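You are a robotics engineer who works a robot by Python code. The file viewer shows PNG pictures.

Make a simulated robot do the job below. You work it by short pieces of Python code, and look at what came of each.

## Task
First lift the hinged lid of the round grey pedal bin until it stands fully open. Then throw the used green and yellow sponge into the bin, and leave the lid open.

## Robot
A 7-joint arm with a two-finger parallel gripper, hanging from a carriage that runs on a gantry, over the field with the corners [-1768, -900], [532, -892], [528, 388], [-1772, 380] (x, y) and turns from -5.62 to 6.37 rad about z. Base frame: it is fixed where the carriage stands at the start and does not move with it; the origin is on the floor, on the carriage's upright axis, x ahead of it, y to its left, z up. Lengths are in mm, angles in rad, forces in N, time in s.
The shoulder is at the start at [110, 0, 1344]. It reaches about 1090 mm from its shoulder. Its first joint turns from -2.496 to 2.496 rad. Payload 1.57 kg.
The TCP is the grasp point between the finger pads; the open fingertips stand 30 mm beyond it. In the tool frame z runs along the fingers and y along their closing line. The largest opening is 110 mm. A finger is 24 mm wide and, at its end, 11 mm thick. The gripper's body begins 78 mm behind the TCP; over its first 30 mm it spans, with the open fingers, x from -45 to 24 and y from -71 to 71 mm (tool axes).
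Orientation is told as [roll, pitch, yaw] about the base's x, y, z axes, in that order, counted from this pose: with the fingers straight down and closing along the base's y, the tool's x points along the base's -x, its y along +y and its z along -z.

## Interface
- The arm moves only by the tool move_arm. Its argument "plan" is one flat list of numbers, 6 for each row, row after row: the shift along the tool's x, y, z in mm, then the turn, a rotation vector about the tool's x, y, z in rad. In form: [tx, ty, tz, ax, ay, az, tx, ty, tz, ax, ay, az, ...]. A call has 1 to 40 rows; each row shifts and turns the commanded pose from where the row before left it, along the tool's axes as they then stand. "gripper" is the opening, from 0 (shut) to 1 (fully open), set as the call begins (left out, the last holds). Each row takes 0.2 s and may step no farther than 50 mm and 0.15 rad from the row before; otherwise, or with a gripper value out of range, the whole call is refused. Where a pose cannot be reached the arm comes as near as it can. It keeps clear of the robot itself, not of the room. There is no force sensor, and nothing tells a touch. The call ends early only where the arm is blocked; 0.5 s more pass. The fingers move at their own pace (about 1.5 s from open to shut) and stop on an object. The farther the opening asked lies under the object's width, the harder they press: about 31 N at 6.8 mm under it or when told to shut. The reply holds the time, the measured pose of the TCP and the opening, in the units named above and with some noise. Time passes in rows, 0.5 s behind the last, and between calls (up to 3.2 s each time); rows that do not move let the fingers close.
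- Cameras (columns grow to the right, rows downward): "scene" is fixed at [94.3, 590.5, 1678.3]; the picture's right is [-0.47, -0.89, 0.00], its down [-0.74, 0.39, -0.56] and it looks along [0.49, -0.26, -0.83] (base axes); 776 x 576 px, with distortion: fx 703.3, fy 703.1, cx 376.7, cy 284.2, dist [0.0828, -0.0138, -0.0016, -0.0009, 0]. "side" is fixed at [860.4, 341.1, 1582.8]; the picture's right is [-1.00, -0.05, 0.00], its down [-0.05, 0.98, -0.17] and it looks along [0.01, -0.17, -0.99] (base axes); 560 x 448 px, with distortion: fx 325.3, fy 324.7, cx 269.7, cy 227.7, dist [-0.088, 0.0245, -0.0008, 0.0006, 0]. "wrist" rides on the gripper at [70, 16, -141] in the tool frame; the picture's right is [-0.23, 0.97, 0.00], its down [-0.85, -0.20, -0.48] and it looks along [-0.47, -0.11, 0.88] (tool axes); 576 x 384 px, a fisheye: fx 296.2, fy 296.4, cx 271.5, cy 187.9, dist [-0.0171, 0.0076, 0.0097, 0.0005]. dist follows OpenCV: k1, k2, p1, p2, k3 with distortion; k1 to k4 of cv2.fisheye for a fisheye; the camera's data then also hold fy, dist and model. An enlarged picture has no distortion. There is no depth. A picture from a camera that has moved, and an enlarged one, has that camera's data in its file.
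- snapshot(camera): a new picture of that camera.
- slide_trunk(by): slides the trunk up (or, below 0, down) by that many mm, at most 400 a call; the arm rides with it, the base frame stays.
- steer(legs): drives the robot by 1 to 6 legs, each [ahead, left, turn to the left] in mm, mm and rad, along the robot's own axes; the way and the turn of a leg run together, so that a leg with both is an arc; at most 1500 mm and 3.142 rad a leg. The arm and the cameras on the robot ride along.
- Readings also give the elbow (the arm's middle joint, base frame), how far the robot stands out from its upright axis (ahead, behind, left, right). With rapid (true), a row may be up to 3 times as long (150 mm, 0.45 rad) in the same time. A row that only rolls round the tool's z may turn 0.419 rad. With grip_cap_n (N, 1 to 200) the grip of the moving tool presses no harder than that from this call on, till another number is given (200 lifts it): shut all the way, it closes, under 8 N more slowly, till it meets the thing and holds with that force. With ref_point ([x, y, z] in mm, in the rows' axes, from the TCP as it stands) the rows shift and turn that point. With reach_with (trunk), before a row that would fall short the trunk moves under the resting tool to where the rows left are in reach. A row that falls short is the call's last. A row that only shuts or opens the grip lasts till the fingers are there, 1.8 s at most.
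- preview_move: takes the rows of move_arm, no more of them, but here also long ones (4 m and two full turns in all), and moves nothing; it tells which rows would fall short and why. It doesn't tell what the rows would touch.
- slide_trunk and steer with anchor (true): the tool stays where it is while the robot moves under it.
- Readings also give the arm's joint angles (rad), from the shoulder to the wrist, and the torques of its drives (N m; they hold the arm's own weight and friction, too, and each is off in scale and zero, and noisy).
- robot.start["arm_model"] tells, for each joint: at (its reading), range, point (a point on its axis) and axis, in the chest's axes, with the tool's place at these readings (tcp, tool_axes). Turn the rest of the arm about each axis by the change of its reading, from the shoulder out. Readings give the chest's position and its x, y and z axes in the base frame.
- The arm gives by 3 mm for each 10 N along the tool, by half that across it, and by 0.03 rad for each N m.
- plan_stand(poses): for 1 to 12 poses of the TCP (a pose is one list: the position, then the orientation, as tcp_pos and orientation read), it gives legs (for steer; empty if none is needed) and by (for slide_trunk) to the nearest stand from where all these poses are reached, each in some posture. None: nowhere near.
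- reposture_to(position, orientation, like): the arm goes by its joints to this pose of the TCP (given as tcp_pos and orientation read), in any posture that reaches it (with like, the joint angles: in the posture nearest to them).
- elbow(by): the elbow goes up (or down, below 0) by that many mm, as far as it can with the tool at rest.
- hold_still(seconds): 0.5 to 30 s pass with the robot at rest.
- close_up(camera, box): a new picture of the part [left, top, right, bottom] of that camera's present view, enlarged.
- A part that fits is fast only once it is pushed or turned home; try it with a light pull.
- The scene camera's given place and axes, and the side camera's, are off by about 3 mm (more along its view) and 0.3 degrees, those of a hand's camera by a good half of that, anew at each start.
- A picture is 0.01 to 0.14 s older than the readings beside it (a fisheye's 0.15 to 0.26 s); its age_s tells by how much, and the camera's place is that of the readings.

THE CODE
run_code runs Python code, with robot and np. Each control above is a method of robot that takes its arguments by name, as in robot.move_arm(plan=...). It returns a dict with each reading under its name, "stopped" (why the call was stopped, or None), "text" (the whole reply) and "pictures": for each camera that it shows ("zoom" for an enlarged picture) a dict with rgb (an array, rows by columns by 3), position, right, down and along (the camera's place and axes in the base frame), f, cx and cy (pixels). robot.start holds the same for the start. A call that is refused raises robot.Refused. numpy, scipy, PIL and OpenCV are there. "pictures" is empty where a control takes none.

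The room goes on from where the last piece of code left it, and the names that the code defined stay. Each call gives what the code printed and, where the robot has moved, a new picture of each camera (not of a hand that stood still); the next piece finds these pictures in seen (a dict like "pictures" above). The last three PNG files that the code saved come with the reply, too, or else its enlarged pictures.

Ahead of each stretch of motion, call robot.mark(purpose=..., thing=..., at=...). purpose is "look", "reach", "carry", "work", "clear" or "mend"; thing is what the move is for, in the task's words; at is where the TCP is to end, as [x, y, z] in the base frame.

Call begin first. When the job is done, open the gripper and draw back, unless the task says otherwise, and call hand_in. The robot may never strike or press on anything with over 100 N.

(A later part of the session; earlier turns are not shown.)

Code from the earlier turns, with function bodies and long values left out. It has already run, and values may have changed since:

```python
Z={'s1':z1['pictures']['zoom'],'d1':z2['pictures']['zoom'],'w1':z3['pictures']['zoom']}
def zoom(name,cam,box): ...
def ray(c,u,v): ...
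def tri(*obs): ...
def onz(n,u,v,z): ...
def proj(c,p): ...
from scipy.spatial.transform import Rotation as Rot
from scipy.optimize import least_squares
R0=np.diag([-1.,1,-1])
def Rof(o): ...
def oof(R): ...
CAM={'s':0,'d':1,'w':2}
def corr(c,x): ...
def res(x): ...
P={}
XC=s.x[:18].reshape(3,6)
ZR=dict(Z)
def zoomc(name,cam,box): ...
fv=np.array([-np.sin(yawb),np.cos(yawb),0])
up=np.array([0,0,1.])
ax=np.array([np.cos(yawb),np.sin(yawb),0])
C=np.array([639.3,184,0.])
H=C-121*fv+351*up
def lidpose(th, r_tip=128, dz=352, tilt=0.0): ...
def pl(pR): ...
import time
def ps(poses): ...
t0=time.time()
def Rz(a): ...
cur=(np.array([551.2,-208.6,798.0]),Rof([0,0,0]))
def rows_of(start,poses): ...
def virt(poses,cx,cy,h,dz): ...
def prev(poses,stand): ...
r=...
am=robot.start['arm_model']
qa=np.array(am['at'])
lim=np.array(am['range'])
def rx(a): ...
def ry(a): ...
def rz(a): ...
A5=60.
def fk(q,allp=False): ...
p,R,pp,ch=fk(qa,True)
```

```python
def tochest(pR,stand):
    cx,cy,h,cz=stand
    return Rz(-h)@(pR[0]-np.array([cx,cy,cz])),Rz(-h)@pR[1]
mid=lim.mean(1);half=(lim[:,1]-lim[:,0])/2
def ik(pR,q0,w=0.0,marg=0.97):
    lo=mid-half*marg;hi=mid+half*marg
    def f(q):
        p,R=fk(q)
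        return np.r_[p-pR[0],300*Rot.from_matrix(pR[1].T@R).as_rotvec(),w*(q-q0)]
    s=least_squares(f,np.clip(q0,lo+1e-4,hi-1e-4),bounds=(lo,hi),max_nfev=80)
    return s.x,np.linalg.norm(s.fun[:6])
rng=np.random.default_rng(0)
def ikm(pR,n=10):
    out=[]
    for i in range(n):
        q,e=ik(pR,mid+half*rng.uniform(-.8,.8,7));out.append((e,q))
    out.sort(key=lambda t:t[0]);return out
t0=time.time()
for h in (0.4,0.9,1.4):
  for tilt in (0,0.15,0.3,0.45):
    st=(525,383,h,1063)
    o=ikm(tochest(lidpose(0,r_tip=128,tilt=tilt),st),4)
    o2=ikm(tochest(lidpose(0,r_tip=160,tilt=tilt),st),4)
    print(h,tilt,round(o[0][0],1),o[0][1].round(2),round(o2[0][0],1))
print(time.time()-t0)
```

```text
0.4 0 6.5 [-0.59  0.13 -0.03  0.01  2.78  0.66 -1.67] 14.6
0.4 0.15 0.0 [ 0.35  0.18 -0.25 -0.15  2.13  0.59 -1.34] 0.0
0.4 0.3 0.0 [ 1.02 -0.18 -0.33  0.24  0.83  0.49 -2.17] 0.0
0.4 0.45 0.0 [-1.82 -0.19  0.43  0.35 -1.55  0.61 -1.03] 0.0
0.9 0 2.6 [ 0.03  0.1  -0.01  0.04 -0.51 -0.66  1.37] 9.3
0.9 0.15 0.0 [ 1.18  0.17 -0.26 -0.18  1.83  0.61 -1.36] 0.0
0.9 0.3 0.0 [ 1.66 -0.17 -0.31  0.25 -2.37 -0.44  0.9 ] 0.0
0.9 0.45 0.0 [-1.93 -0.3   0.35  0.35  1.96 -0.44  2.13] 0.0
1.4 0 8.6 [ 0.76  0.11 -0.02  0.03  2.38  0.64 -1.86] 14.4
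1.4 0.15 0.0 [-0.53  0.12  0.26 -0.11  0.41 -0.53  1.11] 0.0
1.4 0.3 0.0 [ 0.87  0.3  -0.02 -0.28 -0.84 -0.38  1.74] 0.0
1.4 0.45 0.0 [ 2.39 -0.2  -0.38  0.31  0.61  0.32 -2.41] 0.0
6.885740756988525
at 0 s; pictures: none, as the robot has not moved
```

```python
t0=time.time()
for h in (0.0,0.8):
  st=(525,383,h,1063)
  for a in (20,40,60,80,100,112):
    line=[]
    for tilt in (-0.3,0,0.3):
        o=ikm(tochest(lidpose(np.radians(a),tilt=tilt),st),6)
        line.append((tilt,round(o[0][0],1),o[0][1].round(2).tolist()))
    print(h,a,line)
print(time.time()-t0)
```

```text
0.0 20 [(-0.3, np.float64(0.0), [1.44, -0.3, -0.18, 0.25, 0.07, 0.48, -1.81]), (0, np.float64(0.0), [-2.3, -0.22, 0.58, 0.37, 2.05, -0.62, 2.21]), (0.3, np.float64(0.0), [-0.95, -0.16, -0.53, 0.55, -1.66, -0.66, 0.52])]
0.0 40 [(-0.3, np.float64(0.0), [-0.85, -0.17, -0.61, 0.53, 1.11, 0.65, -2.68]), (0, np.float64(31.4), [-1.15, -0.16, -0.61, 0.63, -1.84, -0.66, 0.33]), (0.3, np.float64(95.4), [-0.83, -0.17, -0.61, 0.63, -1.72, -0.59, 0.14])]
0.0 60 [(-0.3, np.float64(90.0), [-0.79, -0.18, -0.61, 0.63, -1.94, -0.58, 0.12]), (0, np.float64(146.1), [-0.01, -0.14, -0.61, 0.63, -1.78, -0.46, -0.5]), (0.3, np.float64(139.7), [1.15, 0.05, -0.61, 0.63, -1.73, -0.63, -1.95])]
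0.0 80 [(-0.3, np.float64(140.3), [1.06, 0.04, -0.61, 0.63, 1.47, 0.52, 1.37]), (0, np.float64(85.6), [1.38, 0.12, -0.61, 0.63, 1.37, 0.66, 0.91]), (0.3, np.float64(62.9), [1.39, 0.1, -0.61, 0.63, 1.34, 0.66, 0.87])]
0.0 100 [(-0.3, np.float64(17.6), [1.51, 0.13, -0.61, 0.63, 1.48, 0.66, 0.82]), (0, np.float64(60.8), [1.75, 0.11, 0.61, 0.58, 1.69, -0.66, -0.64]), (0.3, np.float64(118.2), [1.54, 0.09, 0.61, 0.49, 1.67, -0.66, -0.76])]
0.0 112 [(-0.3, np.float64(42.2), [1.58, 0.11, 0.61, 0.53, 1.51, -0.66, -0.76]), (0, np.float64(35.0), [0.9, 0.63, 0.61, -0.17, 2.73, 0.49, 1.47]), (0.3, np.float64(51.0), [-0.44, -0.4, 0.61, 0.0, -0.1, 0.66, 1.95])]
0.8 20 [(-0.3, np.float64(0.0), [1.21, -0.15, -0.32, 0.27, 0.88, 0.57, -2.3]), (0, np.float64(0.0), [0.8, -0.19, -0.43, 0.42, -2.02, -0.51, 0.5]), (0.3, np.float64(27.4), [2.37, -0.4, -0.61, 0.5, -1.63, 0.16, -0.87])]
0.8 40 [(-0.3, np.float64(0.0), [0.33, -0.2, -0.51, 0.56, -1.94, -0.54, 0.22]), (0, np.float64(29.2), [0.29, -0.19, -0.61, 0.63, -1.84, -0.48, -0.02]), (0.3, np.float64(106.1), [-2.39, -0.4, 0.61, 0.63, -2.19, 0.15, 0.84])]
0.8 60 [(-0.3, np.float64(76.6), [0.93, -0.17, -0.61, 0.63, -1.82, -0.34, -0.46]), (0, np.float64(111.1), [1.47, -0.04, -0.61, 0.63, -1.62, -0.44, -1.27]), (0.3, np.float64(83.5), [1.95, 0.08, -0.61, 0.63, 1.48, 0.62, 1.2])]
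0.8 80 [(-0.3, np.float64(98.3), [2.26, 0.09, 0.61, 0.63, 1.3, -0.66, -0.34]), (0, np.float64(29.3), [2.14, 0.13, -0.61, 0.63, -1.67, -0.65, -2.16]), (0.3, np.float64(48.5), [2.39, 0.11, 0.61, 0.59, 1.68, -0.66, -0.48])]
0.8 100 [(-0.3, np.float64(121.2), [-0.17, -0.19, 0.61, -0.28, -1.13, 0.66, 1.59]), (0, np.float64(65.3), [2.17, 0.13, 0.61, 0.47, 1.49, -0.66, -0.75]), (0.3, np.float64(2.3), [1.6, 0.63, 0.61, -0.15, -0.36, -0.53, -1.63])]
0.8 112 [(-0.3, np.float64(52.1), [1.59, 0.63, 0.61, -0.16, -0.37, -0.43, -1.59]), (0, np.float64(11.3), [0.23, -0.4, 0.61, -0.05, -0.18, 0.66, 2.0]), (0.3, np.float64(12.8), [2.39, 0.51, 0.05, -0.05, 0.08, -0.66, -1.45])]
13.162379741668701
at 0 s; pictures: none, as the robot has not moved
```

```python
def tiltof(a): return np.interp(a,[0,10,45,120],[0.27,0.2,-0.25,-0.3])
def simpath(q,seq,h,verbose=True):
    worst=0
    for name,pR,cz in seq:
        qn,e=ik(tochest(pR,(525,381,h,cz)),q,w=1.0,marg=0.99)
        if verbose: print(name,round(cz),round(e,1),qn.round(2),round(np.abs(qn-q).max(),2))
        worst=max(worst,e);q=qn
    return q,worst
def interp(a,b,n):
    rv=Rot.from_matrix(a[1].T@b[1]).as_rotvec()
    return [(a[0]+(b[0]-a[0])*t,a[1]@Rot.from_rotvec(rv*t).as_matrix()) for t in np.linspace(0,1,n+1)[1:]]
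def makeseq():
    seq=[('pre%d'%r,lidpose(0,r_tip=r,tilt=.27),1063) for r in (180,160,140,129)]
    seq+=[('a%d'%a,lidpose(np.radians(a),r_tip=129,tilt=tiltof(a)),1063) for a in range(5,41,5)]
    seq+=[('sl',lidpose(np.radians(40),r_tip=129,tilt=tiltof(40)),cz) for cz in (1100,1140,1180,1210)]
    seq+=[('a%d'%a,lidpose(np.radians(a),r_tip=129,tilt=tiltof(a)),1210) for a in range(45,111,5)]
    return seq
for h in (0,0.45):
    st=(525,381,h,1063)
    q,e=ik(tochest(lidpose(0,r_tip=180,tilt=.27),st),np.array([1.79+h,-.2,0.,.2,0,.45,-1.57]),w=1.0);print(h,e,q.round(2))
    simpath(q,makeseq(),h)
    line=np.array([fk(qa+(q-qa)*t)[0] for t in np.linspace(0,1,9)])
    print((line@Rz(h).T+[525,381,1258]).round())
```

```text
0 0.0004129333277503172 [ 1.8  -0.29 -0.05  0.18 -0.07  0.48 -1.65]
pre180 1063 0.0 [ 1.8  -0.29 -0.05  0.18 -0.07  0.48 -1.65] 0.0
pre160 1063 0.0 [ 1.8  -0.29 -0.05  0.2  -0.07  0.45 -1.65] 0.03
pre140 1063 0.0 [ 1.8  -0.29 -0.06  0.22 -0.07  0.43 -1.65] 0.03
pre129 1063 0.0 [ 1.8  -0.29 -0.06  0.23 -0.07  0.42 -1.65] 0.01
a5 1063 0.0 [ 1.78 -0.34 -0.08  0.3  -0.1   0.35 -1.64] 0.08
a10 1063 0.0 [ 1.76 -0.38 -0.11  0.37 -0.16  0.28 -1.62] 0.06
a15 1063 0.0 [ 1.74 -0.4  -0.15  0.41 -0.24  0.24 -1.57] 0.08
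a20 1063 0.0 [ 1.34 -0.41 -0.42  0.43 -0.33  0.24 -1.69] 0.39
a25 1063 6.2 [ 1.04 -0.41 -0.62  0.43 -0.39  0.26 -1.78] 0.3
a30 1063 24.8 [ 1.06 -0.41 -0.62  0.44 -0.45  0.25 -1.73] 0.06
a35 1063 42.2 [ 1.09 -0.41 -0.62  0.46 -0.53  0.23 -1.67] 0.08
a40 1063 57.8 [ 1.14 -0.41 -0.62  0.48 -0.67  0.21 -1.55] 0.14
sl 1100 29.0 [ 1.16 -0.41 -0.62  0.48 -0.71  0.19 -1.52] 0.04
sl 1140 0.0 [ 1.2  -0.41 -0.6   0.48 -0.68  0.16 -1.54] 0.03
sl 1180 0.0 [ 1.55 -0.38 -0.28  0.45 -0.29  0.14 -1.63] 0.39
sl 1210 0.0 [ 1.67 -0.35 -0.17  0.42 -0.17  0.15 -1.65] 0.13
a45 1210 0.0 [ 1.58 -0.36 -0.24  0.45 -0.24  0.11 -1.65] 0.09
a50 1210 0.0 [ 1.28 -0.37 -0.47  0.5  -0.39  0.06 -1.7 ] 0.3
a55 1210 0.1 [ 1.6  -0.39 -0.62  0.56 -2.26  0.17 -0.27] 1.86
a60 1210 5.9 [ 2.44 -0.4  -0.27  0.61 -2.46  0.32  0.06] 0.84
a65 1210 19.3 [ 2.44 -0.37  0.38  0.64 -2.76  0.21  1.51] 1.45
a70 1210 41.9 [ 2.15 -0.33  0.29  0.64 -2.83  0.27  1.68] 0.29
a75 1210 52.3 [ 1.75 -0.24  0.52  0.64 -2.83  0.38  2.49] 0.82
a80 1210 50.0 [ 1.62 -0.2   0.39  0.64 -2.83  0.47  2.37] 0.13
a85 1210 42.1 [ 1.63 -0.15  0.26  0.64 -2.83  0.57  2.16] 0.21
a90 1210 19.7 [ 1.69 -0.07  0.62  0.64 -2.14  0.53  2.58] 0.69
a95 1210 0.0 [ 1.69 -0.04  0.59  0.63 -2.07  0.57  2.53] 0.07
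a100 1210 0.0 [ 1.58 -0.01  0.55  0.58 -2.04  0.59  2.44] 0.11
a105 1210 0.0 [ 1.48  0.02  0.52  0.52 -2.03  0.62  2.34] 0.11
a110 1210 0.0 [ 1.37  0.05  0.5   0.46 -2.06  0.64  2.23] 0.11
[[1077.  172.  799.]
 [1060.   66.  710.]
 [ 976.  -37.  624.]
 [ 838.  -91.  547.]
 [ 688.  -67.  488.]
 [ 578.   28.  453.]
 [ 541.  165.  448.]
 [ 585.  298.  480.]
 [ 685.  388.  555.]]
0.45 0.0007099293598212959 [ 2.25 -0.29 -0.08  0.22 -0.1   0.43 -1.68]
pre180 1063 0.0 [ 2.25 -0.29 -0.08  0.22 -0.1   0.43 -1.68] 0.0
pre160 1063 0.0 [ 2.25 -0.29 -0.09  0.23 -0.11  0.41 -1.68] 0.02
pre140 1063 0.0 [ 2.25 -0.28 -0.09  0.25 -0.11  0.38 -1.68] 0.02
pre129 1063 0.0 [ 2.25 -0.28 -0.09  0.26 -0.11  0.37 -1.68] 0.01
a5 1063 0.0 [ 2.21 -0.32 -0.13  0.33 -0.16  0.3  -1.67] 0.07
a10 1063 0.0 [ 2.16 -0.36 -0.18  0.39 -0.24  0.24 -1.64] 0.08
a15 1063 0.0 [ 2.08 -0.38 -0.26  0.42 -0.36  0.21 -1.6 ] 0.12
a20 1063 0.0 [ 1.94 -0.4  -0.4   0.45 -0.56  0.19 -1.54] 0.2
a25 1063 1.3 [ 1.72 -0.41 -0.62  0.47 -0.84  0.2  -1.47] 0.28
a30 1063 19.0 [ 1.77 -0.41 -0.62  0.48 -0.97  0.2  -1.36] 0.13
a35 1063 35.2 [ 1.82 -0.41 -0.62  0.5  -1.17  0.2  -1.19] 0.2
a40 1063 49.3 [ 1.92 -0.41 -0.62  0.53 -1.46  0.2  -0.93] 0.29
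sl 1100 21.1 [ 1.95 -0.41 -0.62  0.52 -1.5   0.19 -0.92] 0.04
sl 1140 0.0 [ 2.04 -0.4  -0.49  0.51 -1.35  0.15 -0.94] 0.15
sl 1180 0.0 [ 2.35 -0.37 -0.2   0.47 -0.98  0.12 -1.02] 0.37
sl 1210 0.0 [ 2.44 -0.34 -0.12  0.43 -0.77  0.14 -1.15] 0.21
a45 1210 0.0 [ 2.23 -0.35 -0.23  0.46 -0.87  0.09 -1.13] 0.2
a50 1210 0.0 [ 1.82 -0.34 -0.46  0.5  -0.98  0.02 -1.19] 0.42
a55 1210 0.2 [ 1.37 -0.31 -0.62  0.55 -1.49 -0.06 -0.73] 0.51
a60 1210 0.0 [ 1.03 -0.27 -0.62  0.6  -1.29 -0.18 -0.83] 0.34
a65 1210 0.0 [ 1.01 -0.26 -0.5   0.64 -1.01 -0.3  -0.98] 0.27
a70 1210 13.4 [ 1.35 -0.24 -0.36  0.64 -0.73 -0.37 -1.22] 0.34
a75 1210 21.2 [ 1.57 -0.19 -0.4   0.64 -0.69 -0.4  -1.55] 0.33
a80 1210 18.7 [ 1.74 -0.13 -0.62  0.64 -0.91 -0.4  -2.01] 0.45
a85 1210 5.5 [ 1.84 -0.08 -0.62  0.64 -1.01 -0.46 -2.1 ] 0.1
a90 1210 0.0 [ 1.96 -0.05 -0.57  0.62 -1.04 -0.52 -2.09] 0.13
a95 1210 0.0 [ 2.1  -0.01 -0.53  0.57 -1.05 -0.57 -2.06] 0.14
a100 1210 0.0 [ 2.23  0.02 -0.49  0.52 -1.03 -0.6  -2.01] 0.13
a105 1210 0.0 [ 2.35  0.06 -0.47  0.47 -1.   -0.63 -1.94] 0.12
a110 1210 0.0 [ 2.44  0.1  -0.42  0.41 -0.88 -0.65 -1.83] 0.12
[[1113.  433.  799.]
 [1135.  308.  710.]
 [1086.  165.  625.]
 [ 966.   56.  549.]
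 [ 808.   24.  491.]
 [ 669.   77.  457.]
 [ 598.  189.  453.]
 [ 610.  309.  484.]
 [ 685.  388.  555.]]
at 0 s; pictures: none, as the robot has not moved
```

```python
CZ0=1257.7
def relw(pR,st):  # world pose at a virtual stand -> pose in the present base frame
    p,R=tochest(pR,st);return p+np.array([0.5,-0.2,CZ0]),R
def prevrel(poses):
    try: return robot.preview_move(plan=rows_of(cur,poses))['text']
    except robot.Refused as e: return 'REFUSED '+str(e)
def approach(h,bow,n=6,e=1.0,rpre=180):
    g=relw(lidpose(0,r_tip=rpre,tilt=.27),(525,381,h,1063))
    rv=Rot.from_matrix(cur[1].T@g[1]).as_rotvec();out=[]
    for t in np.linspace(0,1,n+1)[1:]:
        out.append((cur[0]+(g[0]-cur[0])*t+np.array(bow)*4*t*(1-t),cur[1]@Rot.from_rotvec(rv*t**e).as_matrix()))
    return out
for h in (0,0.5):
  for bow in ([0,0,0],[40,0,-80],[80,0,-120],[100,60,-80],[150,50,-50],[0,0,-180]):
    for e in (1,1.6):
        print(h,bow,e,prevrel(approach(h,bow,e=e))[:130])
```

```text
0 [0, 0, 0] 1 would fall short: row 2, 3, 4, 5, 6 (row 2: joint 3, 6 at its end (1 is at the shoulder); short by 84.0 mm and 0.227 rad; another 
0 [0, 0, 0] 1.6 would fall short: row 3, 4, 5, 6 (row 3: joint 3, 4, 6 at its end (1 is at the shoulder); short by 43.0 mm and 0.105 rad; another 
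0 [40, 0, -80] 1 would fall short: row 6 (row 6: joint 1, 6 at its end (1 is at the shoulder); short by 20.0 mm and 0.052 rad; another posture of t
0 [40, 0, -80] 1.6 would fall short: row 6 (row 6: joint 1, 6 at its end (1 is at the shoulder); short by 11.0 mm and 0.052 rad; another posture of t
0 [80, 0, -120] 1 would fall short: row 6 (row 6: joint 1, 6 at its end (1 is at the shoulder); short by 19.0 mm and 0.052 rad; another posture of t
0 [80, 0, -120] 1.6 would fall short: row 6 (row 6: joint 1, 6 at its end (1 is at the shoulder); short by 16.0 mm and 0.052 rad; another posture of t
0 [100, 60, -80] 1 would fall short: row 6 (row 6: joint 1, 6 at its end (1 is at the shoulder); short by 29.0 mm and 0.07 rad; another posture of th
0 [100, 60, -80] 1.6 would fall short: row 6 (row 6: joint 1, 6 at its end (1 is at the shoulder); short by 20.0 mm and 0.07 rad; another posture of th
0 [150, 50, -50] 1 would fall short: row 6 (row 6: joint 1, 6 at its end (1 is at the shoulder); short by 36.0 mm and 0.07 rad; another posture of th
0 [150, 50, -50] 1.6 would fall short: row 6 (row 6: joint 1, 6 at its end (1 is at the shoulder); short by 24.0 mm and 0.07 rad; another posture of th
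0 [0, 0, -180] 1 every row is in reach
0 [0, 0, -180] 1.6 every row is in reach
0.5 [0, 0, 0] 1 would fall short: row 1, 2, 3, 4, 5, 6 (row 1: joint 3, 6 at its end (1 is at the shoulder); short by 51.0 mm and 0.157 rad; anoth
0.5 [0, 0, 0] 1.6 would fall short: row 3, 4, 5, 6 (row 3: joint 3, 6 at its end (1 is at the shoulder); short by 62.0 mm and 0.192 rad; another pos
0.5 [40, 0, -80] 1 every row is in reach
0.5 [40, 0, -80] 1.6 every row is in reach
0.5 [80, 0, -120] 1 every row is in reach
0.5 [80, 0, -120] 1.6 every row is in reach
0.5 [100, 60, -80] 1 every row is in reach
0.5 [100, 60, -80] 1.6 every row is in reach
0.5 [150, 50, -50] 1 every row is in reach
0.5 [150, 50, -50] 1.6 every row is in reach
0.5 [0, 0, -180] 1 every row is in reach
0.5 [0, 0, -180] 1.6 every row is in reach
at 0 s; pictures: scene, wrist, side
```

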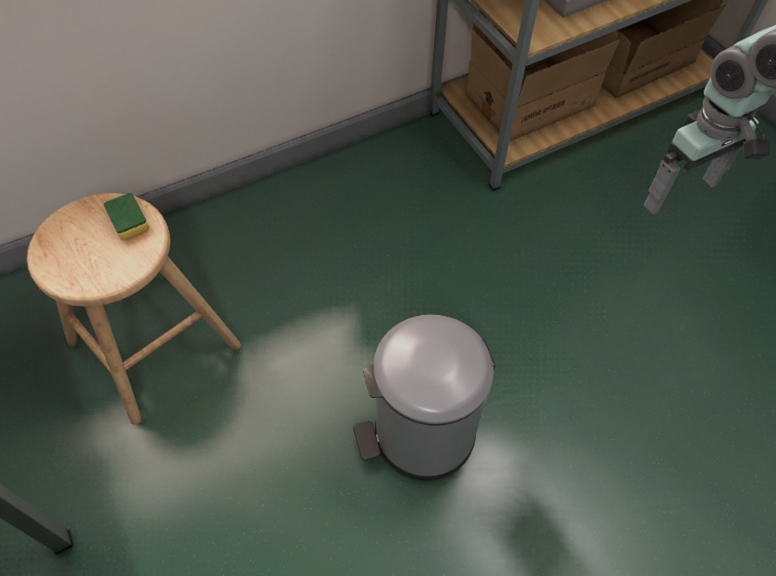

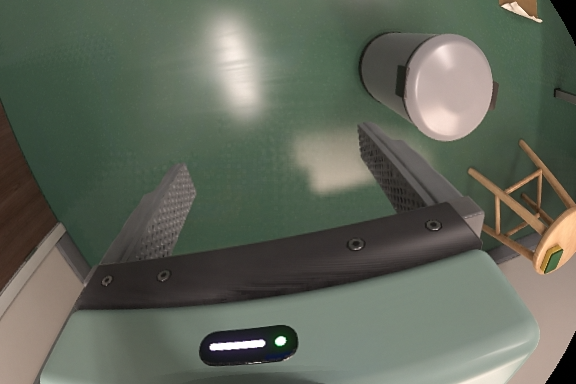

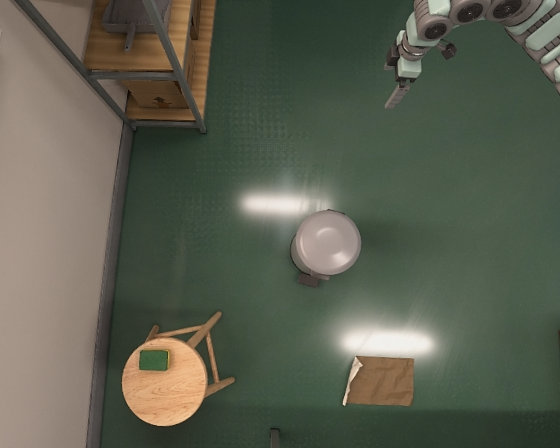

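```python
def full(h,a1,c1,a2,c2,bow=[40,0,-90],withsp=True):
    L=[('ap',p) for p in approach(h,bow,n=5,e=1.3)]
    def add(n,pR,cz):L.append((n,relw(pR,(525,381,h,cz))))
    lp=lambda a:lidpose(np.radians(a),r_tip=129,tilt=tiltof(a))
    add('g',lp(0),1063)
    for a in np.linspace(0,a1,3)[1:]:add('a%d'%a,lp(a),1063)
    add('s1',lp(a1),c1)
    for a in np.linspace(a1,a2,4)[1:]:add('a%d'%a,lp(a),c1)
    add('s2',lp(a2),c2)
    for a in np.linspace(a2,110,6)[1:]:add('a%d'%a,lp(a),c2)
    return L
import re
def rep(L):
    t=prevrel([p for n,p in L])
    m=re.match(r'would fall short: row ([\d, ]+) \((.*?rad)',t)
    if m: return str([L[int(i)-1][0] for i in m.group(1).split(',')])+' '+m.group(2)
    return t
for h in (0.4,0.7,1.0,1.3):
    for (a1,c1,a2,c2) in ((20,1180,48,1320),(25,1200,55,1340),(22,1200,60,1210)):
        print(h,a1,c1,a2,c2,rep(full(h,a1,c1,a2,c2)))
```

```text
0.4 20 1180 48 1320 ['a72', 'a85', 'a97', 'a110'] row 15: joint 2 at its end (1 is at the shoulder); short by 6.0 mm and 0.017 rad
0.4 25 1200 55 1340 ['a25', 'a55', 'a77', 'a88', 'a99', 'a110'] row 8: joint 3, 6 at its end (1 is at the shoulder); short by 11.0 mm and 0.017 rad
0.4 22 1200 60 1210 ['a60', 's2', 'a70', 'a80', 'a90', 'a100', 'a110'] row 12: joint 3 at its end (1 is at the shoulder); short by 57.0 mm and 0.209 rad
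0.7 20 1180 48 1320 ['a72', 'a85', 'a97', 'a110'] row 15: joint 2 at its end (1 is at the shoulder); short by 19.0 mm and 0.07 rad
0.7 25 1200 55 1340 ['a77', 'a88', 'a99', 'a110'] row 15: joint 2, 3 at its end (1 is at the shoulder); short by 16.0 mm and 0.052 rad
0.7 22 1200 60 1210 ['a60', 's2', 'a70', 'a80', 'a90', 'a100', 'a110'] row 12: joint 2, 3, 7 at its end (1 is at the shoulder); short by 17.0 mm and 0.052 rad
1.0 20 1180 48 1320 ['a72', 'a85', 'a97', 'a110'] row 15: joint 2 at its end (1 is at the shoulder); short by 28.0 mm and 0.105 rad
1.0 25 1200 55 1340 ['a55', 'a77', 'a88', 'a99', 'a110'] row 12: joint 2, 3 at its end (1 is at the shoulder); short by 7.0 mm and 0.017 rad
1.0 22 1200 60 1210 ['a60', 's2', 'a70', 'a80', 'a90', 'a100', 'a110'] row 12: joint 2, 3 at its end (1 is at the shoulder); short by 30.0 mm and 0.105 rad
1.3 20 1180 48 1320 ['a48', 'a72', 'a85', 'a97', 'a110'] row 12: joint 2, 3 at its end (1 is at the shoulder); short by 4.0 mm and 0.0 rad
1.3 25 1200 55 1340 ['a25', 'a55', 'a77', 'a88', 'a99', 'a110'] row 8: joint 2, 3 at its end (1 is at the shoulder); short by 8.0 mm and 0.017 rad
1.3 22 1200 60 1210 ['a60', 's2', 'a70', 'a80', 'a90', 'a100', 'a110'] row 12: joint 2, 3 at its end (1 is at the shoulder); short by 45.0 mm and 0.157 rad
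at 0 s; pictures: scene, wrist, side
```

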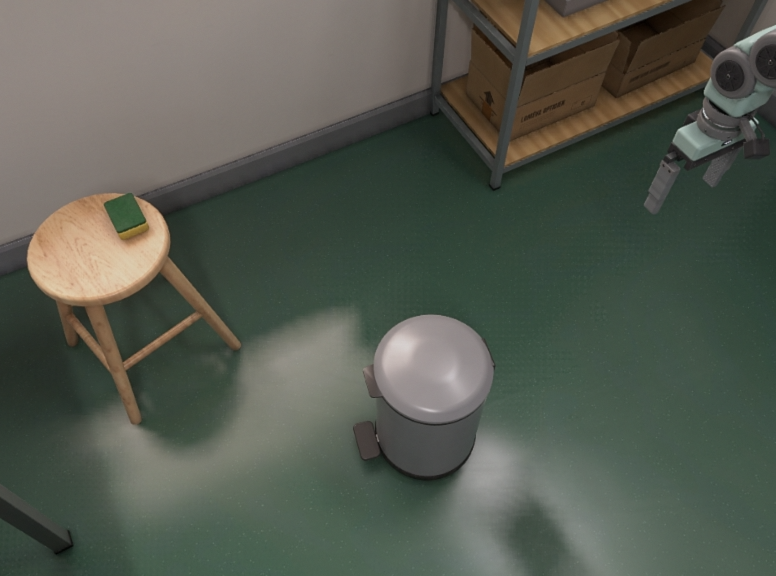

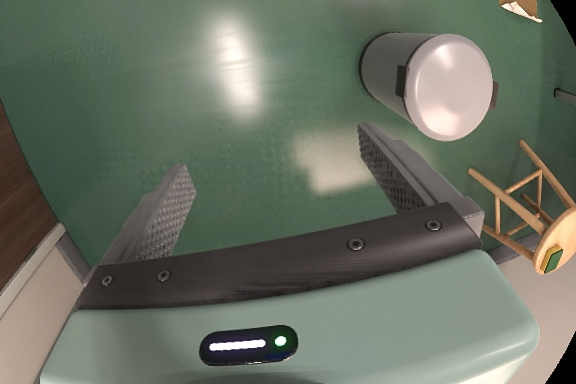

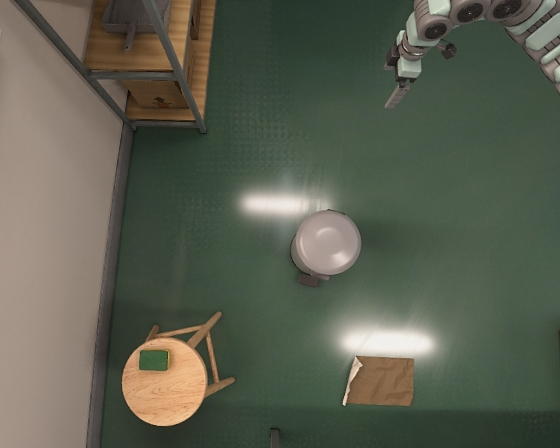

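```python
for h in (0.5,0.8):
    for (a1,c1,a2,c2) in ((20,1200,48,1380),(20,1220,50,1420),(22,1230,52,1450),(18,1210,45,1400)):
        print(h,a1,c1,a2,c2,rep(full(h,a1,c1,a2,c2)))
# model: largest chest height at each lid angle
for a in (0,20,25,45,50,55):
    for cz in range(1063,1600,20):
        q,e=ik(tochest(lidpose(np.radians(a),r_tip=129,tilt=tiltof(a)),(525,381,.6,cz)),np.array([2.3,-.15,0,.15,0,.3,-1.6]),w=.01,marg=1)
        if e>1 and cz>1063+a*5: print(a,'max chest',cz-20);break
```

```text
0.5 20 1200 48 1380 ['a97', 'a110'] row 17: joint 2, 7 at its end (1 is at the shoulder); short by 6.0 mm and 0.017 rad
0.5 20 1220 50 1420 every row is in reach
0.5 22 1230 52 1450 every row is in reach
0.5 18 1210 45 1400 ['a110'] row 18: joint 2, 7 at its end (1 is at the shoulder); short by 53.0 mm and 0.192 rad
0.8 20 1200 48 1380 ['a97', 'a110'] row 17: joint 2, 7 at its end (1 is at the shoulder); short by 15.0 mm and 0.052 rad
0.8 20 1220 50 1420 every row is in reach
0.8 22 1230 52 1450 ['a110'] row 18: the arm is stretched; short by 15.0 mm and 0.052 rad
0.8 18 1210 45 1400 ['a110'] row 18: joint 2, 7 at its end (1 is at the shoulder); short by 63.0 mm and 0.227 rad
0 max chest 1143
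20 max chest 1263
25 max chest 1303
45 max chest 1403
50 max chest 1443
55 max chest 1483
at 0 s; pictures: scene, wrist, side
```

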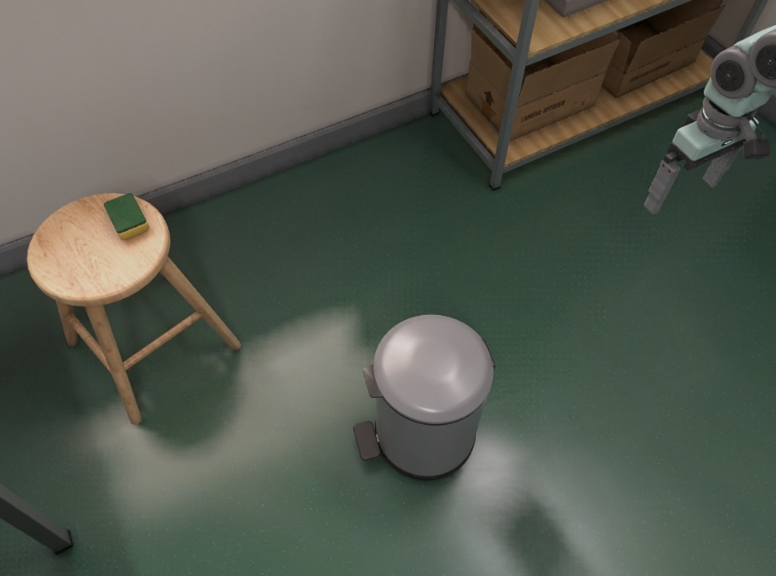

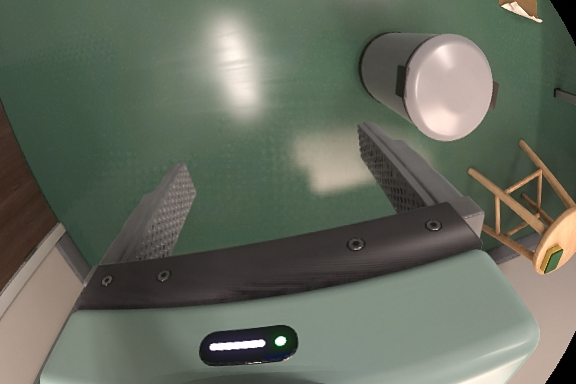

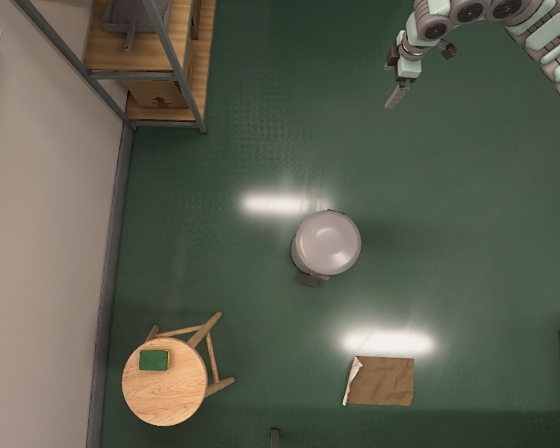

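```python
def sidepose(a,s=-12,r=140,z=350,tilt=.3,psi=0.1,sgn=-1):
    d=np.cos(psi)*ax-np.sin(psi)*fv
    zt=np.cos(tilt)*d-np.sin(tilt)*up
    yt=sgn*(np.sin(tilt)*d+np.cos(tilt)*up)
    R=np.c_[np.cross(yt,zt),yt,zt]
    p=C+s*ax+r*fv+z*up-30*zt
    Q=Rot.from_rotvec(ax*np.radians(a)).as_matrix()
    return H+Q@(p-H),Q@R
def sidefull(st,sgn=-1,tilt0=.3,psi1=.5,tilt1=0.0):
    L=[]
    g=relw(sidepose(0,s=-85,z=365,tilt=tilt0,sgn=sgn),st)
    L+=[('ap',p) for p in interp(cur,g,3)]
    L.append(('g',relw(sidepose(0,tilt=tilt0,sgn=sgn),st)))
    for a in range(15,121,15):
        L.append(('a%d'%a,relw(sidepose(a,tilt=np.interp(a,[0,60],[tilt0,tilt1]),psi=np.interp(a,[0,90],[.1,psi1]),sgn=sgn),st)))
    return L
for sgn in (-1,1):
  for cx in (0,60,120,200):
    for cy in (280,381):
        print(sgn,cx,cy,rep(sidefull((cx,cy,0,1063),sgn)))
```

```text
-1 0 280 every row is in reach
-1 0 381 every row is in reach
-1 60 280 ['a75', 'a90', 'a105'] row 9: joint 4 at its end (1 is at the shoulder); short by 8.0 mm and 0.035 rad
-1 60 381 every row is in reach
-1 120 280 ['a75', 'a90', 'a105', 'a120'] row 9: joint 4 at its end (1 is at the shoulder); short by 43.0 mm and 0.175 rad
-1 120 381 every row is in reach
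-1 200 280 ['ap', 'ap', 'ap', 'a75', 'a90', 'a105', 'a120'] row 1: joint 3, 4 at its end (1 is at the shoulder); short by 5.0 mm and 0.017 rad
-1 200 381 ['ap', 'ap', 'a75', 'a90'] row 2: joint 3, 4 at its end (1 is at the shoulder); short by 107.0 mm and 0.541 rad
1 0 280 every row is in reach
1 0 381 every row is in reach
1 60 280 ['a75', 'a90', 'a105'] row 9: joint 4 at its end (1 is at the shoulder); short by 9.0 mm and 0.035 rad
1 60 381 every row is in reach
1 120 280 ['a75', 'a90', 'a105', 'a120'] row 9: joint 4 at its end (1 is at the shoulder); short by 46.0 mm and 0.175 rad
1 120 381 every row is in reach
1 200 280 ['a75', 'a90', 'a105', 'a120'] row 9: joint 3, 4 at its end (1 is at the shoulder); short by 72.0 mm and 0.279 rad
1 200 381 ['a75', 'a90'] row 9: joint 4 at its end (1 is at the shoulder); short by 54.0 mm and 0.209 rad
at 0 s; pictures: scene, wrist, side
```

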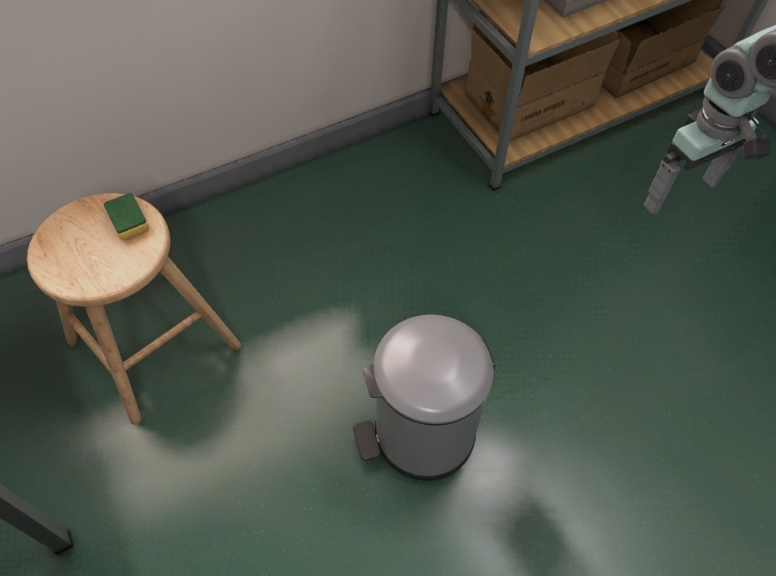

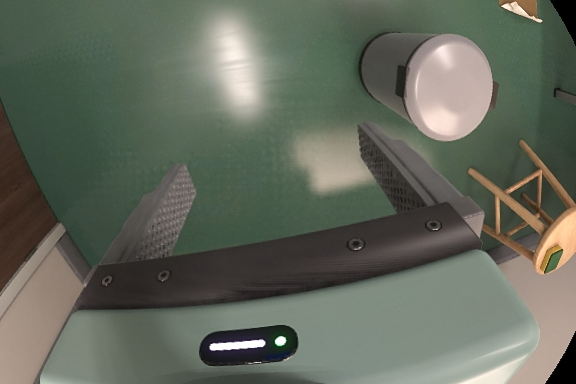

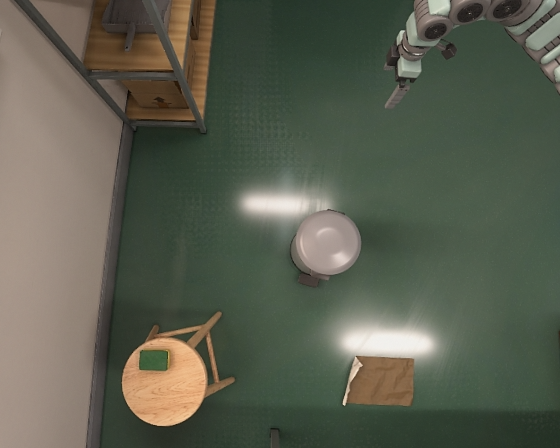

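```python
def whole(st,tilt0,psi1=.45,sgn=-1):
    L=sidefull(st,sgn,tilt0,psi1)[:-1]
    p,R=sidepose(105,tilt=0,psi=psi1,r=185,sgn=sgn);L.append(('out',relw((p,R),st)))
    st2=(525,381,0,1063);Rs=Rof([0,0,0.04])
    g=relw((np.array([1226,625,590.]),Rs),st2)
    L+=[('tosp',p) for p in interp(L[-1][1],g,3)]
    L.append(('sp',relw((np.array([1226,625,484.]),Rs),st2)))
    L.append(('spup',relw((np.array([1200,615,560.]),Rs),st2)))
    L.append(('drop',relw((np.array([1100,560,400.]),Rs),st2)))
    return L
for cx in (40,80,110):
  for tilt0 in (0.1,0.2,0.3):
    print(cx,tilt0,rep(whole((cx,378,0,1063),tilt0)))
```

```text
40 0.1 every row is in reach
40 0.2 every row is in reach
40 0.3 every row is in reach
80 0.1 ['tosp', 'tosp', 'tosp'] row 13: joint 3, 4 at its end (1 is at the shoulder); short by 22.0 mm and 0.035 rad
80 0.2 ['tosp', 'tosp', 'tosp'] row 13: joint 3, 4 at its end (1 is at the shoulder); short by 17.0 mm and 0.035 rad
80 0.3 ['tosp', 'tosp', 'tosp'] row 13: joint 3, 4 at its end (1 is at the shoulder); short by 20.0 mm and 0.035 rad
110 0.1 ['tosp', 'tosp', 'tosp', 'sp'] row 13: joint 3, 4 at its end (1 is at the shoulder); short by 57.0 mm and 0.105 rad
110 0.2 ['tosp', 'tosp', 'tosp', 'sp'] row 13: joint 3, 4 at its end (1 is at the shoulder); short by 56.0 mm and 0.105 rad
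110 0.3 ['tosp', 'tosp', 'tosp', 'sp'] row 13: joint 3, 4 at its end (1 is at the shoulder); short by 56.0 mm and 0.105 rad
at 0 s; pictures: scene, wrist, side
```

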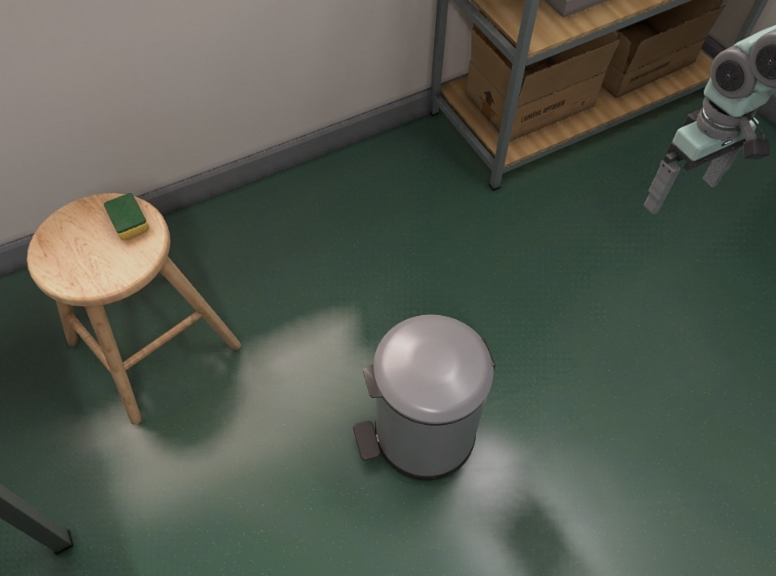

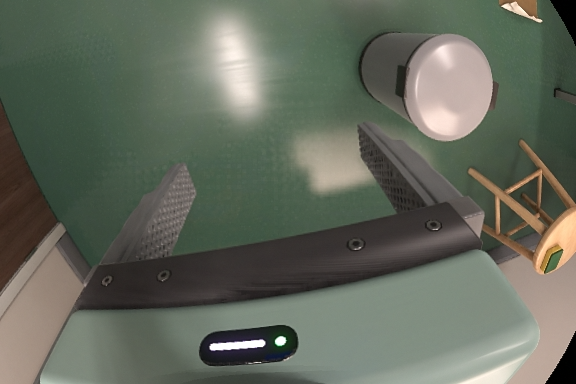

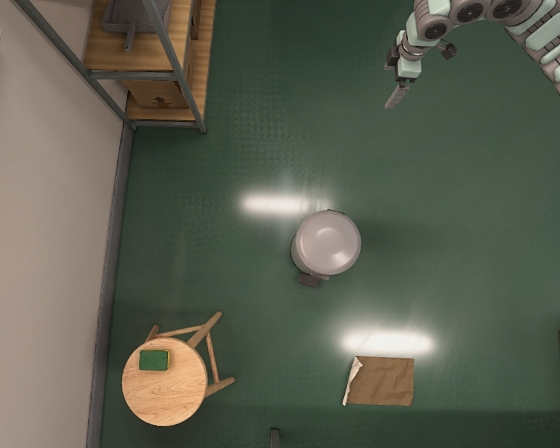

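```python
def show(r):
    print({k:r[k] for k in ('stopped','t','tcp_pos','orientation','width','joint angles','robot x, y, heading','chest position')})
def meas(r): return np.array(r['tcp_pos'],float),Rof(r['orientation'])
pre=sidepose(0,s=-85,z=358,tilt=.12,psi=.1)
print(pl(pre))
robot.mark(purpose='reach',thing='lid of the pedal bin',at=[float(v) for v in sidepose(0,tilt=.12)[0]])
r=robot.steer(legs=[[40,375,0]]);show(r);print(r['text'])
```

```text
[559.0896300718656, 348.76952744453604, 361.5913662186676, -1.450796326794897, 0.0, 1.2479963267948966]
{'stopped': None, 't': 2.6, 'tcp_pos': [593.5, 174.0, 799.4], 'orientation': [0.001, -0.002, 0.0], 'width': 110.0, 'joint angles': [0.014, 0.157, 0.63, 0.41, 1.297, -0.686, 0.065], 'robot x, y, heading': [37.5, 379.7, -0.0], 'chest position': [39.9, 383.8, 1259.1]}
t: 2.6
tcp_pos: [593.5, 174.0, 799.4]
orientation: [0.001, -0.002, 0.0]
width: 110.0
joint angles: [0.014, 0.157, 0.63, 0.41, 1.297, -0.686, 0.065]
joint torques: [-0.28, 10.63, 5.28, 0.72, 0.13, -0.22, -0.02]
elbow: [376.0, 160.4, 1035.8]
trunk travel left (down, up): [-197.0, 398.0]
robot x, y, heading: [37.5, 379.7, -0.0]
stands out: [607.0, 140.0, 100.0, 292.0]
chest position: [39.9, 383.8, 1259.1]
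chest axes: [[1.0, 0.0, 0.0001], [0.0, 1.0, 0.0001], [-0.0001, -0.0001, 1.0]]
at 3 s; pictures: scene, wrist, side
```

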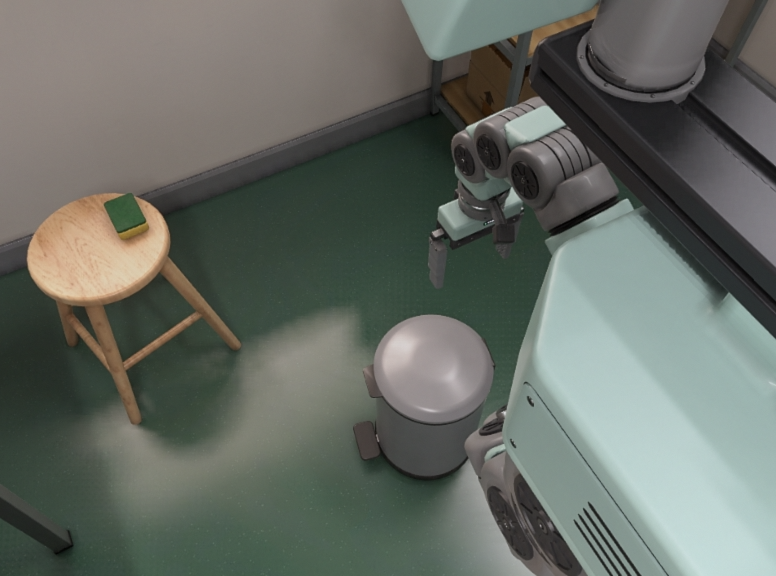

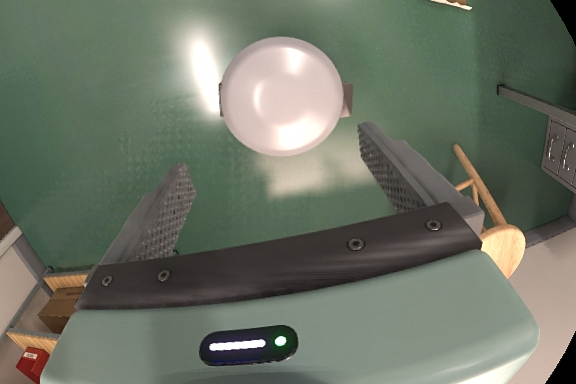

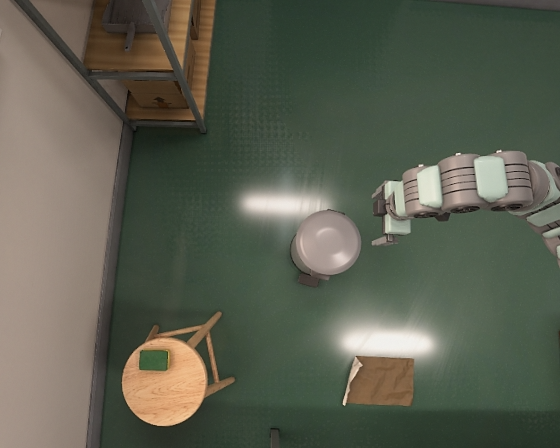

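```python
r1=r
def zoomw(name,cam,box):
    z=robot.close_up(camera=cam,box=box)['pictures']['zoom']; ZR[name]=z
    Z[name]=corr(z,XC[CAM[name[0]]]) if name[0]!='w' else z
    return Z[name]
zoomw('w6','wrist',[210,25,365,165]);zoomw('w7','wrist',[320,72,372,128]);zoomw('s6','scene',[410,220,530,300])
for k in ('tabP','tabM','rootP','rootM','hP','hM'): print(k,proj('w6',P[k]).round(1),proj('w7',P[k]).round(1))
p1,R1=meas(r1)
for t in ([12,55,30],[-12,-55,30],[12,-55,30]): print(proj('s6',p1+R1@np.array(t)).round(1))
```

```text
tabP [493.5 385.9] [311.3 423.4]
tabM [508.1 270. ] [344.1 161.8]
rootP [450.6 394.3] [214.3 442.4]
rootM [465.  261.7] [246.9 142.9]
hP [ 57.8 390. ] [-672.6  432.6]
hM [ 46.4 273.3] [-698.4  169.1]
[210.8 453.7]
[545.5 206.9]
[599.4 276.9]
at 3 s; pictures: 129_zoom.png, 130_zoom.png, 131_zoom.png
```

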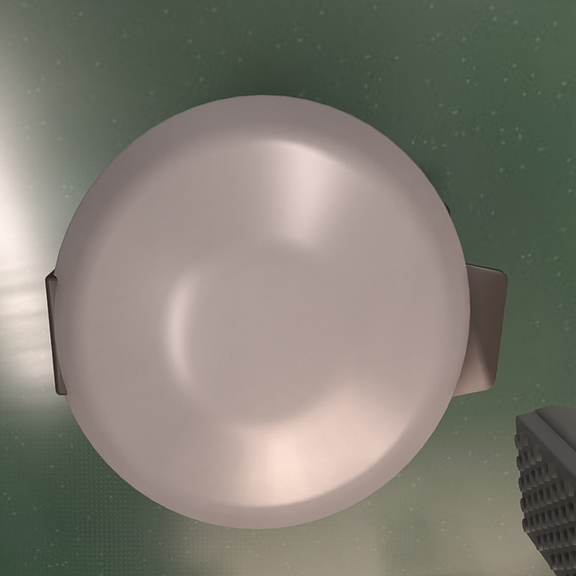

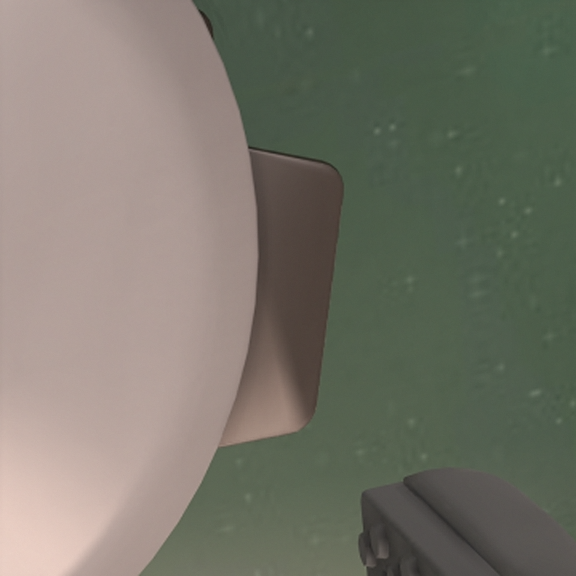

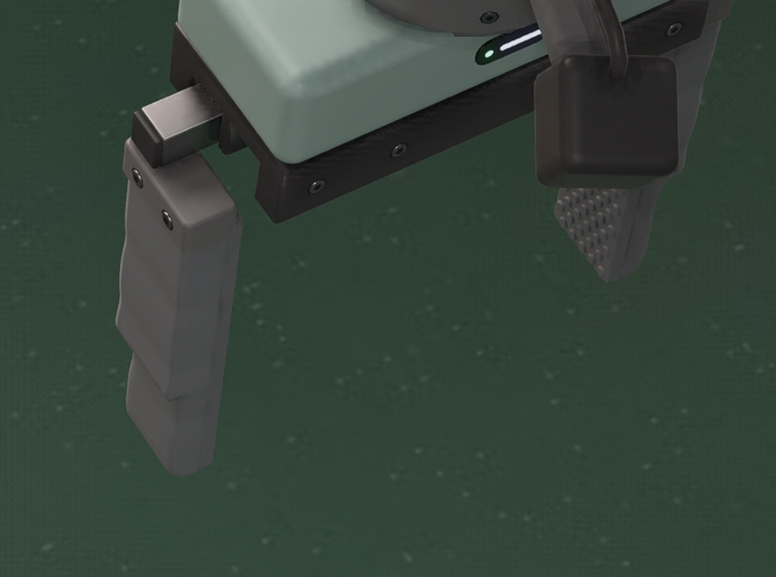

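```python
r=robot.slide_trunk(by=-194);show(r);r2=r
zoomw('w8','wrist',[170,10,420,230])
for k in ('tabP','tabM','rootP','rootM','hP','hM'): print(k,proj('w8',P[k]).round(1))
def boxpts(x,y,z,n=4):
    return np.array([[a,b,c] for a in np.linspace(*x,n) for b in np.linspace(*y,n) for c in np.linspace(*z,n)])
def hand(w):
    return {'fingers':np.r_[boxpts((-12,12),(w/2,w/2+14),(-78,30),6),boxpts((-12,12),(-w/2-14,-w/2),(-78,30),6)],
            'body':np.r_[boxpts((-45,24),(-71,71),(-140,-78),6),boxpts((-45,45),(-45,45),(-300,-140))],
            'cam':boxpts((52,102),(-8,42),(-178,-130))}
def d_bin(W,top=385):
    dr=np.hypot(W[:,0]-C[0],W[:,1]-C[1])-125;dz=W[:,2]-top
    return np.where((dr>0)&(dz>0),np.hypot(dr,dz),np.maximum(dr,dz)).min()
def clear(poses,w):
    ws=np.broadcast_to(w,(len(poses),))
    return {k:round(min(d_bin(hand(wi)[k]@R.T+p) for (p,R),wi in zip(poses,ws))) for k in ('fingers','body','cam')}
def ease(n,a=0.25):
    v=np.minimum(1,np.minimum(np.arange(1,n+1),np.arange(n,0,-1))/max(1,(a*n)));return np.cumsum(v)/v.sum()
def bez(a,b,ctrl,n,rp=lambda t:t):
    rv=Rot.from_matrix(a[1].T@b[1]).as_rotvec();out=[]
    for t in ease(n):
        pts_=[a[0]]+[np.array(c,float) for c in ctrl]+[b[0]]
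        while len(pts_)>1: pts_=[pts_[i]*(1-t)+pts_[i+1]*t for i in range(len(pts_)-1)]
        out.append((pts_[0],a[1]@Rot.from_rotvec(rv*rp(t)).as_matrix()))
    return out
def steps(start,poses):
    a=np.array(rows_of(start,poses)).reshape(-1,6);return np.linalg.norm(a[:,:3],axis=1).max().round(1),np.linalg.norm(a[:,3:],axis=1).max().round(3)
cur=meas(r2)
pre=sidepose(0,s=-75,z=358,tilt=.12,psi=.1)
path=bez(cur,pre,[[545,350,520]],20)
print(steps(cur,path),clear(path,np.clip(110-np.arange(20)*10,28,110)))
arc=[sidepose(0,tilt=.12)]+[sidepose(a,tilt=np.interp(a,[0,60],[.12,0]),psi=np.interp(a,[0,90],[.1,.45])) for a in range(10,121,10)]
print(prevrel(path+arc))
```

```text
{'stopped': None, 't': 5.4, 'tcp_pos': [591.0, 174.3, 604.8], 'orientation': [0.001, -0.002, 0.0], 'width': 110.0, 'joint angles': [0.005, 0.155, 0.641, 0.41, 1.314, -0.686, 0.068], 'robot x, y, heading': [37.6, 380.1, -0.0], 'chest position': [40.0, 382.8, 1063.5]}
tabP [441.2 379.4]
tabM [458.2 289. ]
rootP [406.1 385.8]
rootM [422.8 282.3]
hP [ 89.3 383.5]
hM [ 76.1 292.8]
(np.float64(22.5), np.float64(0.115)) {'fingers': 22, 'body': 97, 'cam': 123}
every row is in reach
at 5 s; pictures: scene, wrist, side, 133_zoom.png
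```

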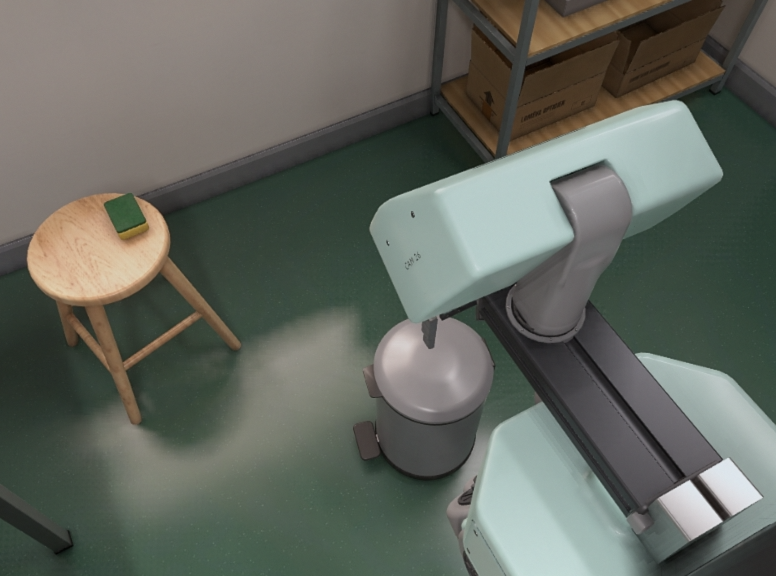

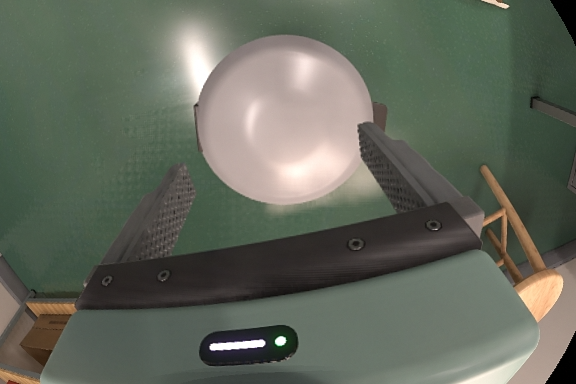

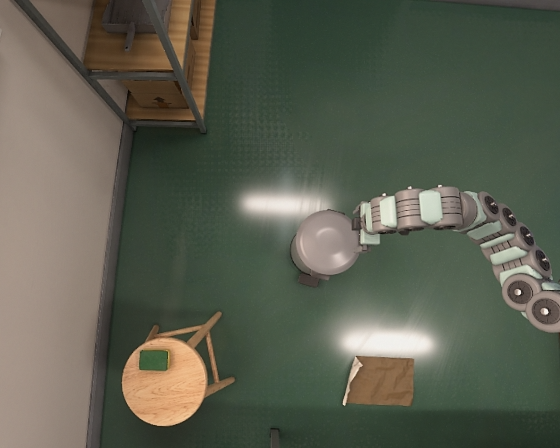

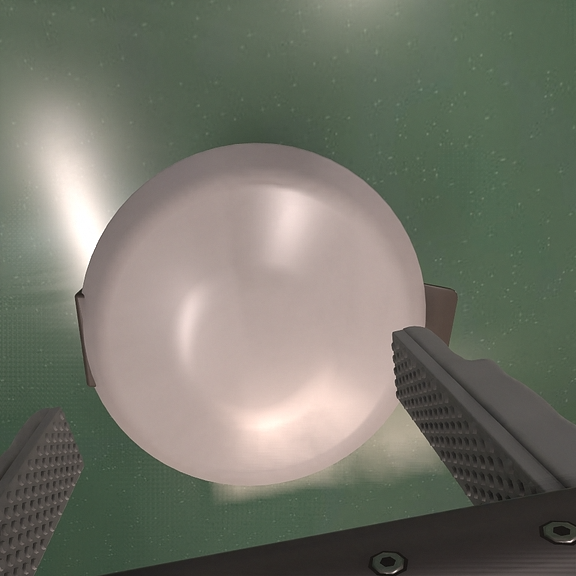

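```python
def go(poses,gripper=None,**kw):
    global cur
    args=dict(plan=rows_of(cur,poses),**kw)
    if gripper is not None: args['gripper']=gripper
    r=robot.move_arm(**args);show(r)
    m=meas(r);e=m[0]-poses[-1][0];ea=Rot.from_matrix(poses[-1][1].T@m[1]).as_rotvec()
    print('err',e.round(1),ea.round(3))
    cur=poses[-1] if (r['stopped'] is None and np.linalg.norm(e)<4) else m
    return r
path=bez(cur,pre,[[545,350,520]],18);print(steps(cur,path))
r3=go(path,gripper=0.24)
```

```text
(np.float64(24.4), np.float64(0.127))
{'stopped': None, 't': 9.6, 'tcp_pos': [569.7, 345.2, 361.1], 'orientation': [-1.451, 0.001, 1.249], 'width': 26.6, 'joint angles': [-1.63, -0.112, 0.154, 0.225, -0.944, -0.499, 0.955], 'robot x, y, heading': [37.6, 380.1, -0.0], 'chest position': [38.7, 383.9, 1064.1]}
err [ 0.9 -1.4 -0.5] [ 0.    -0.001 -0.001]
at 10 s; pictures: scene, wrist, side
```

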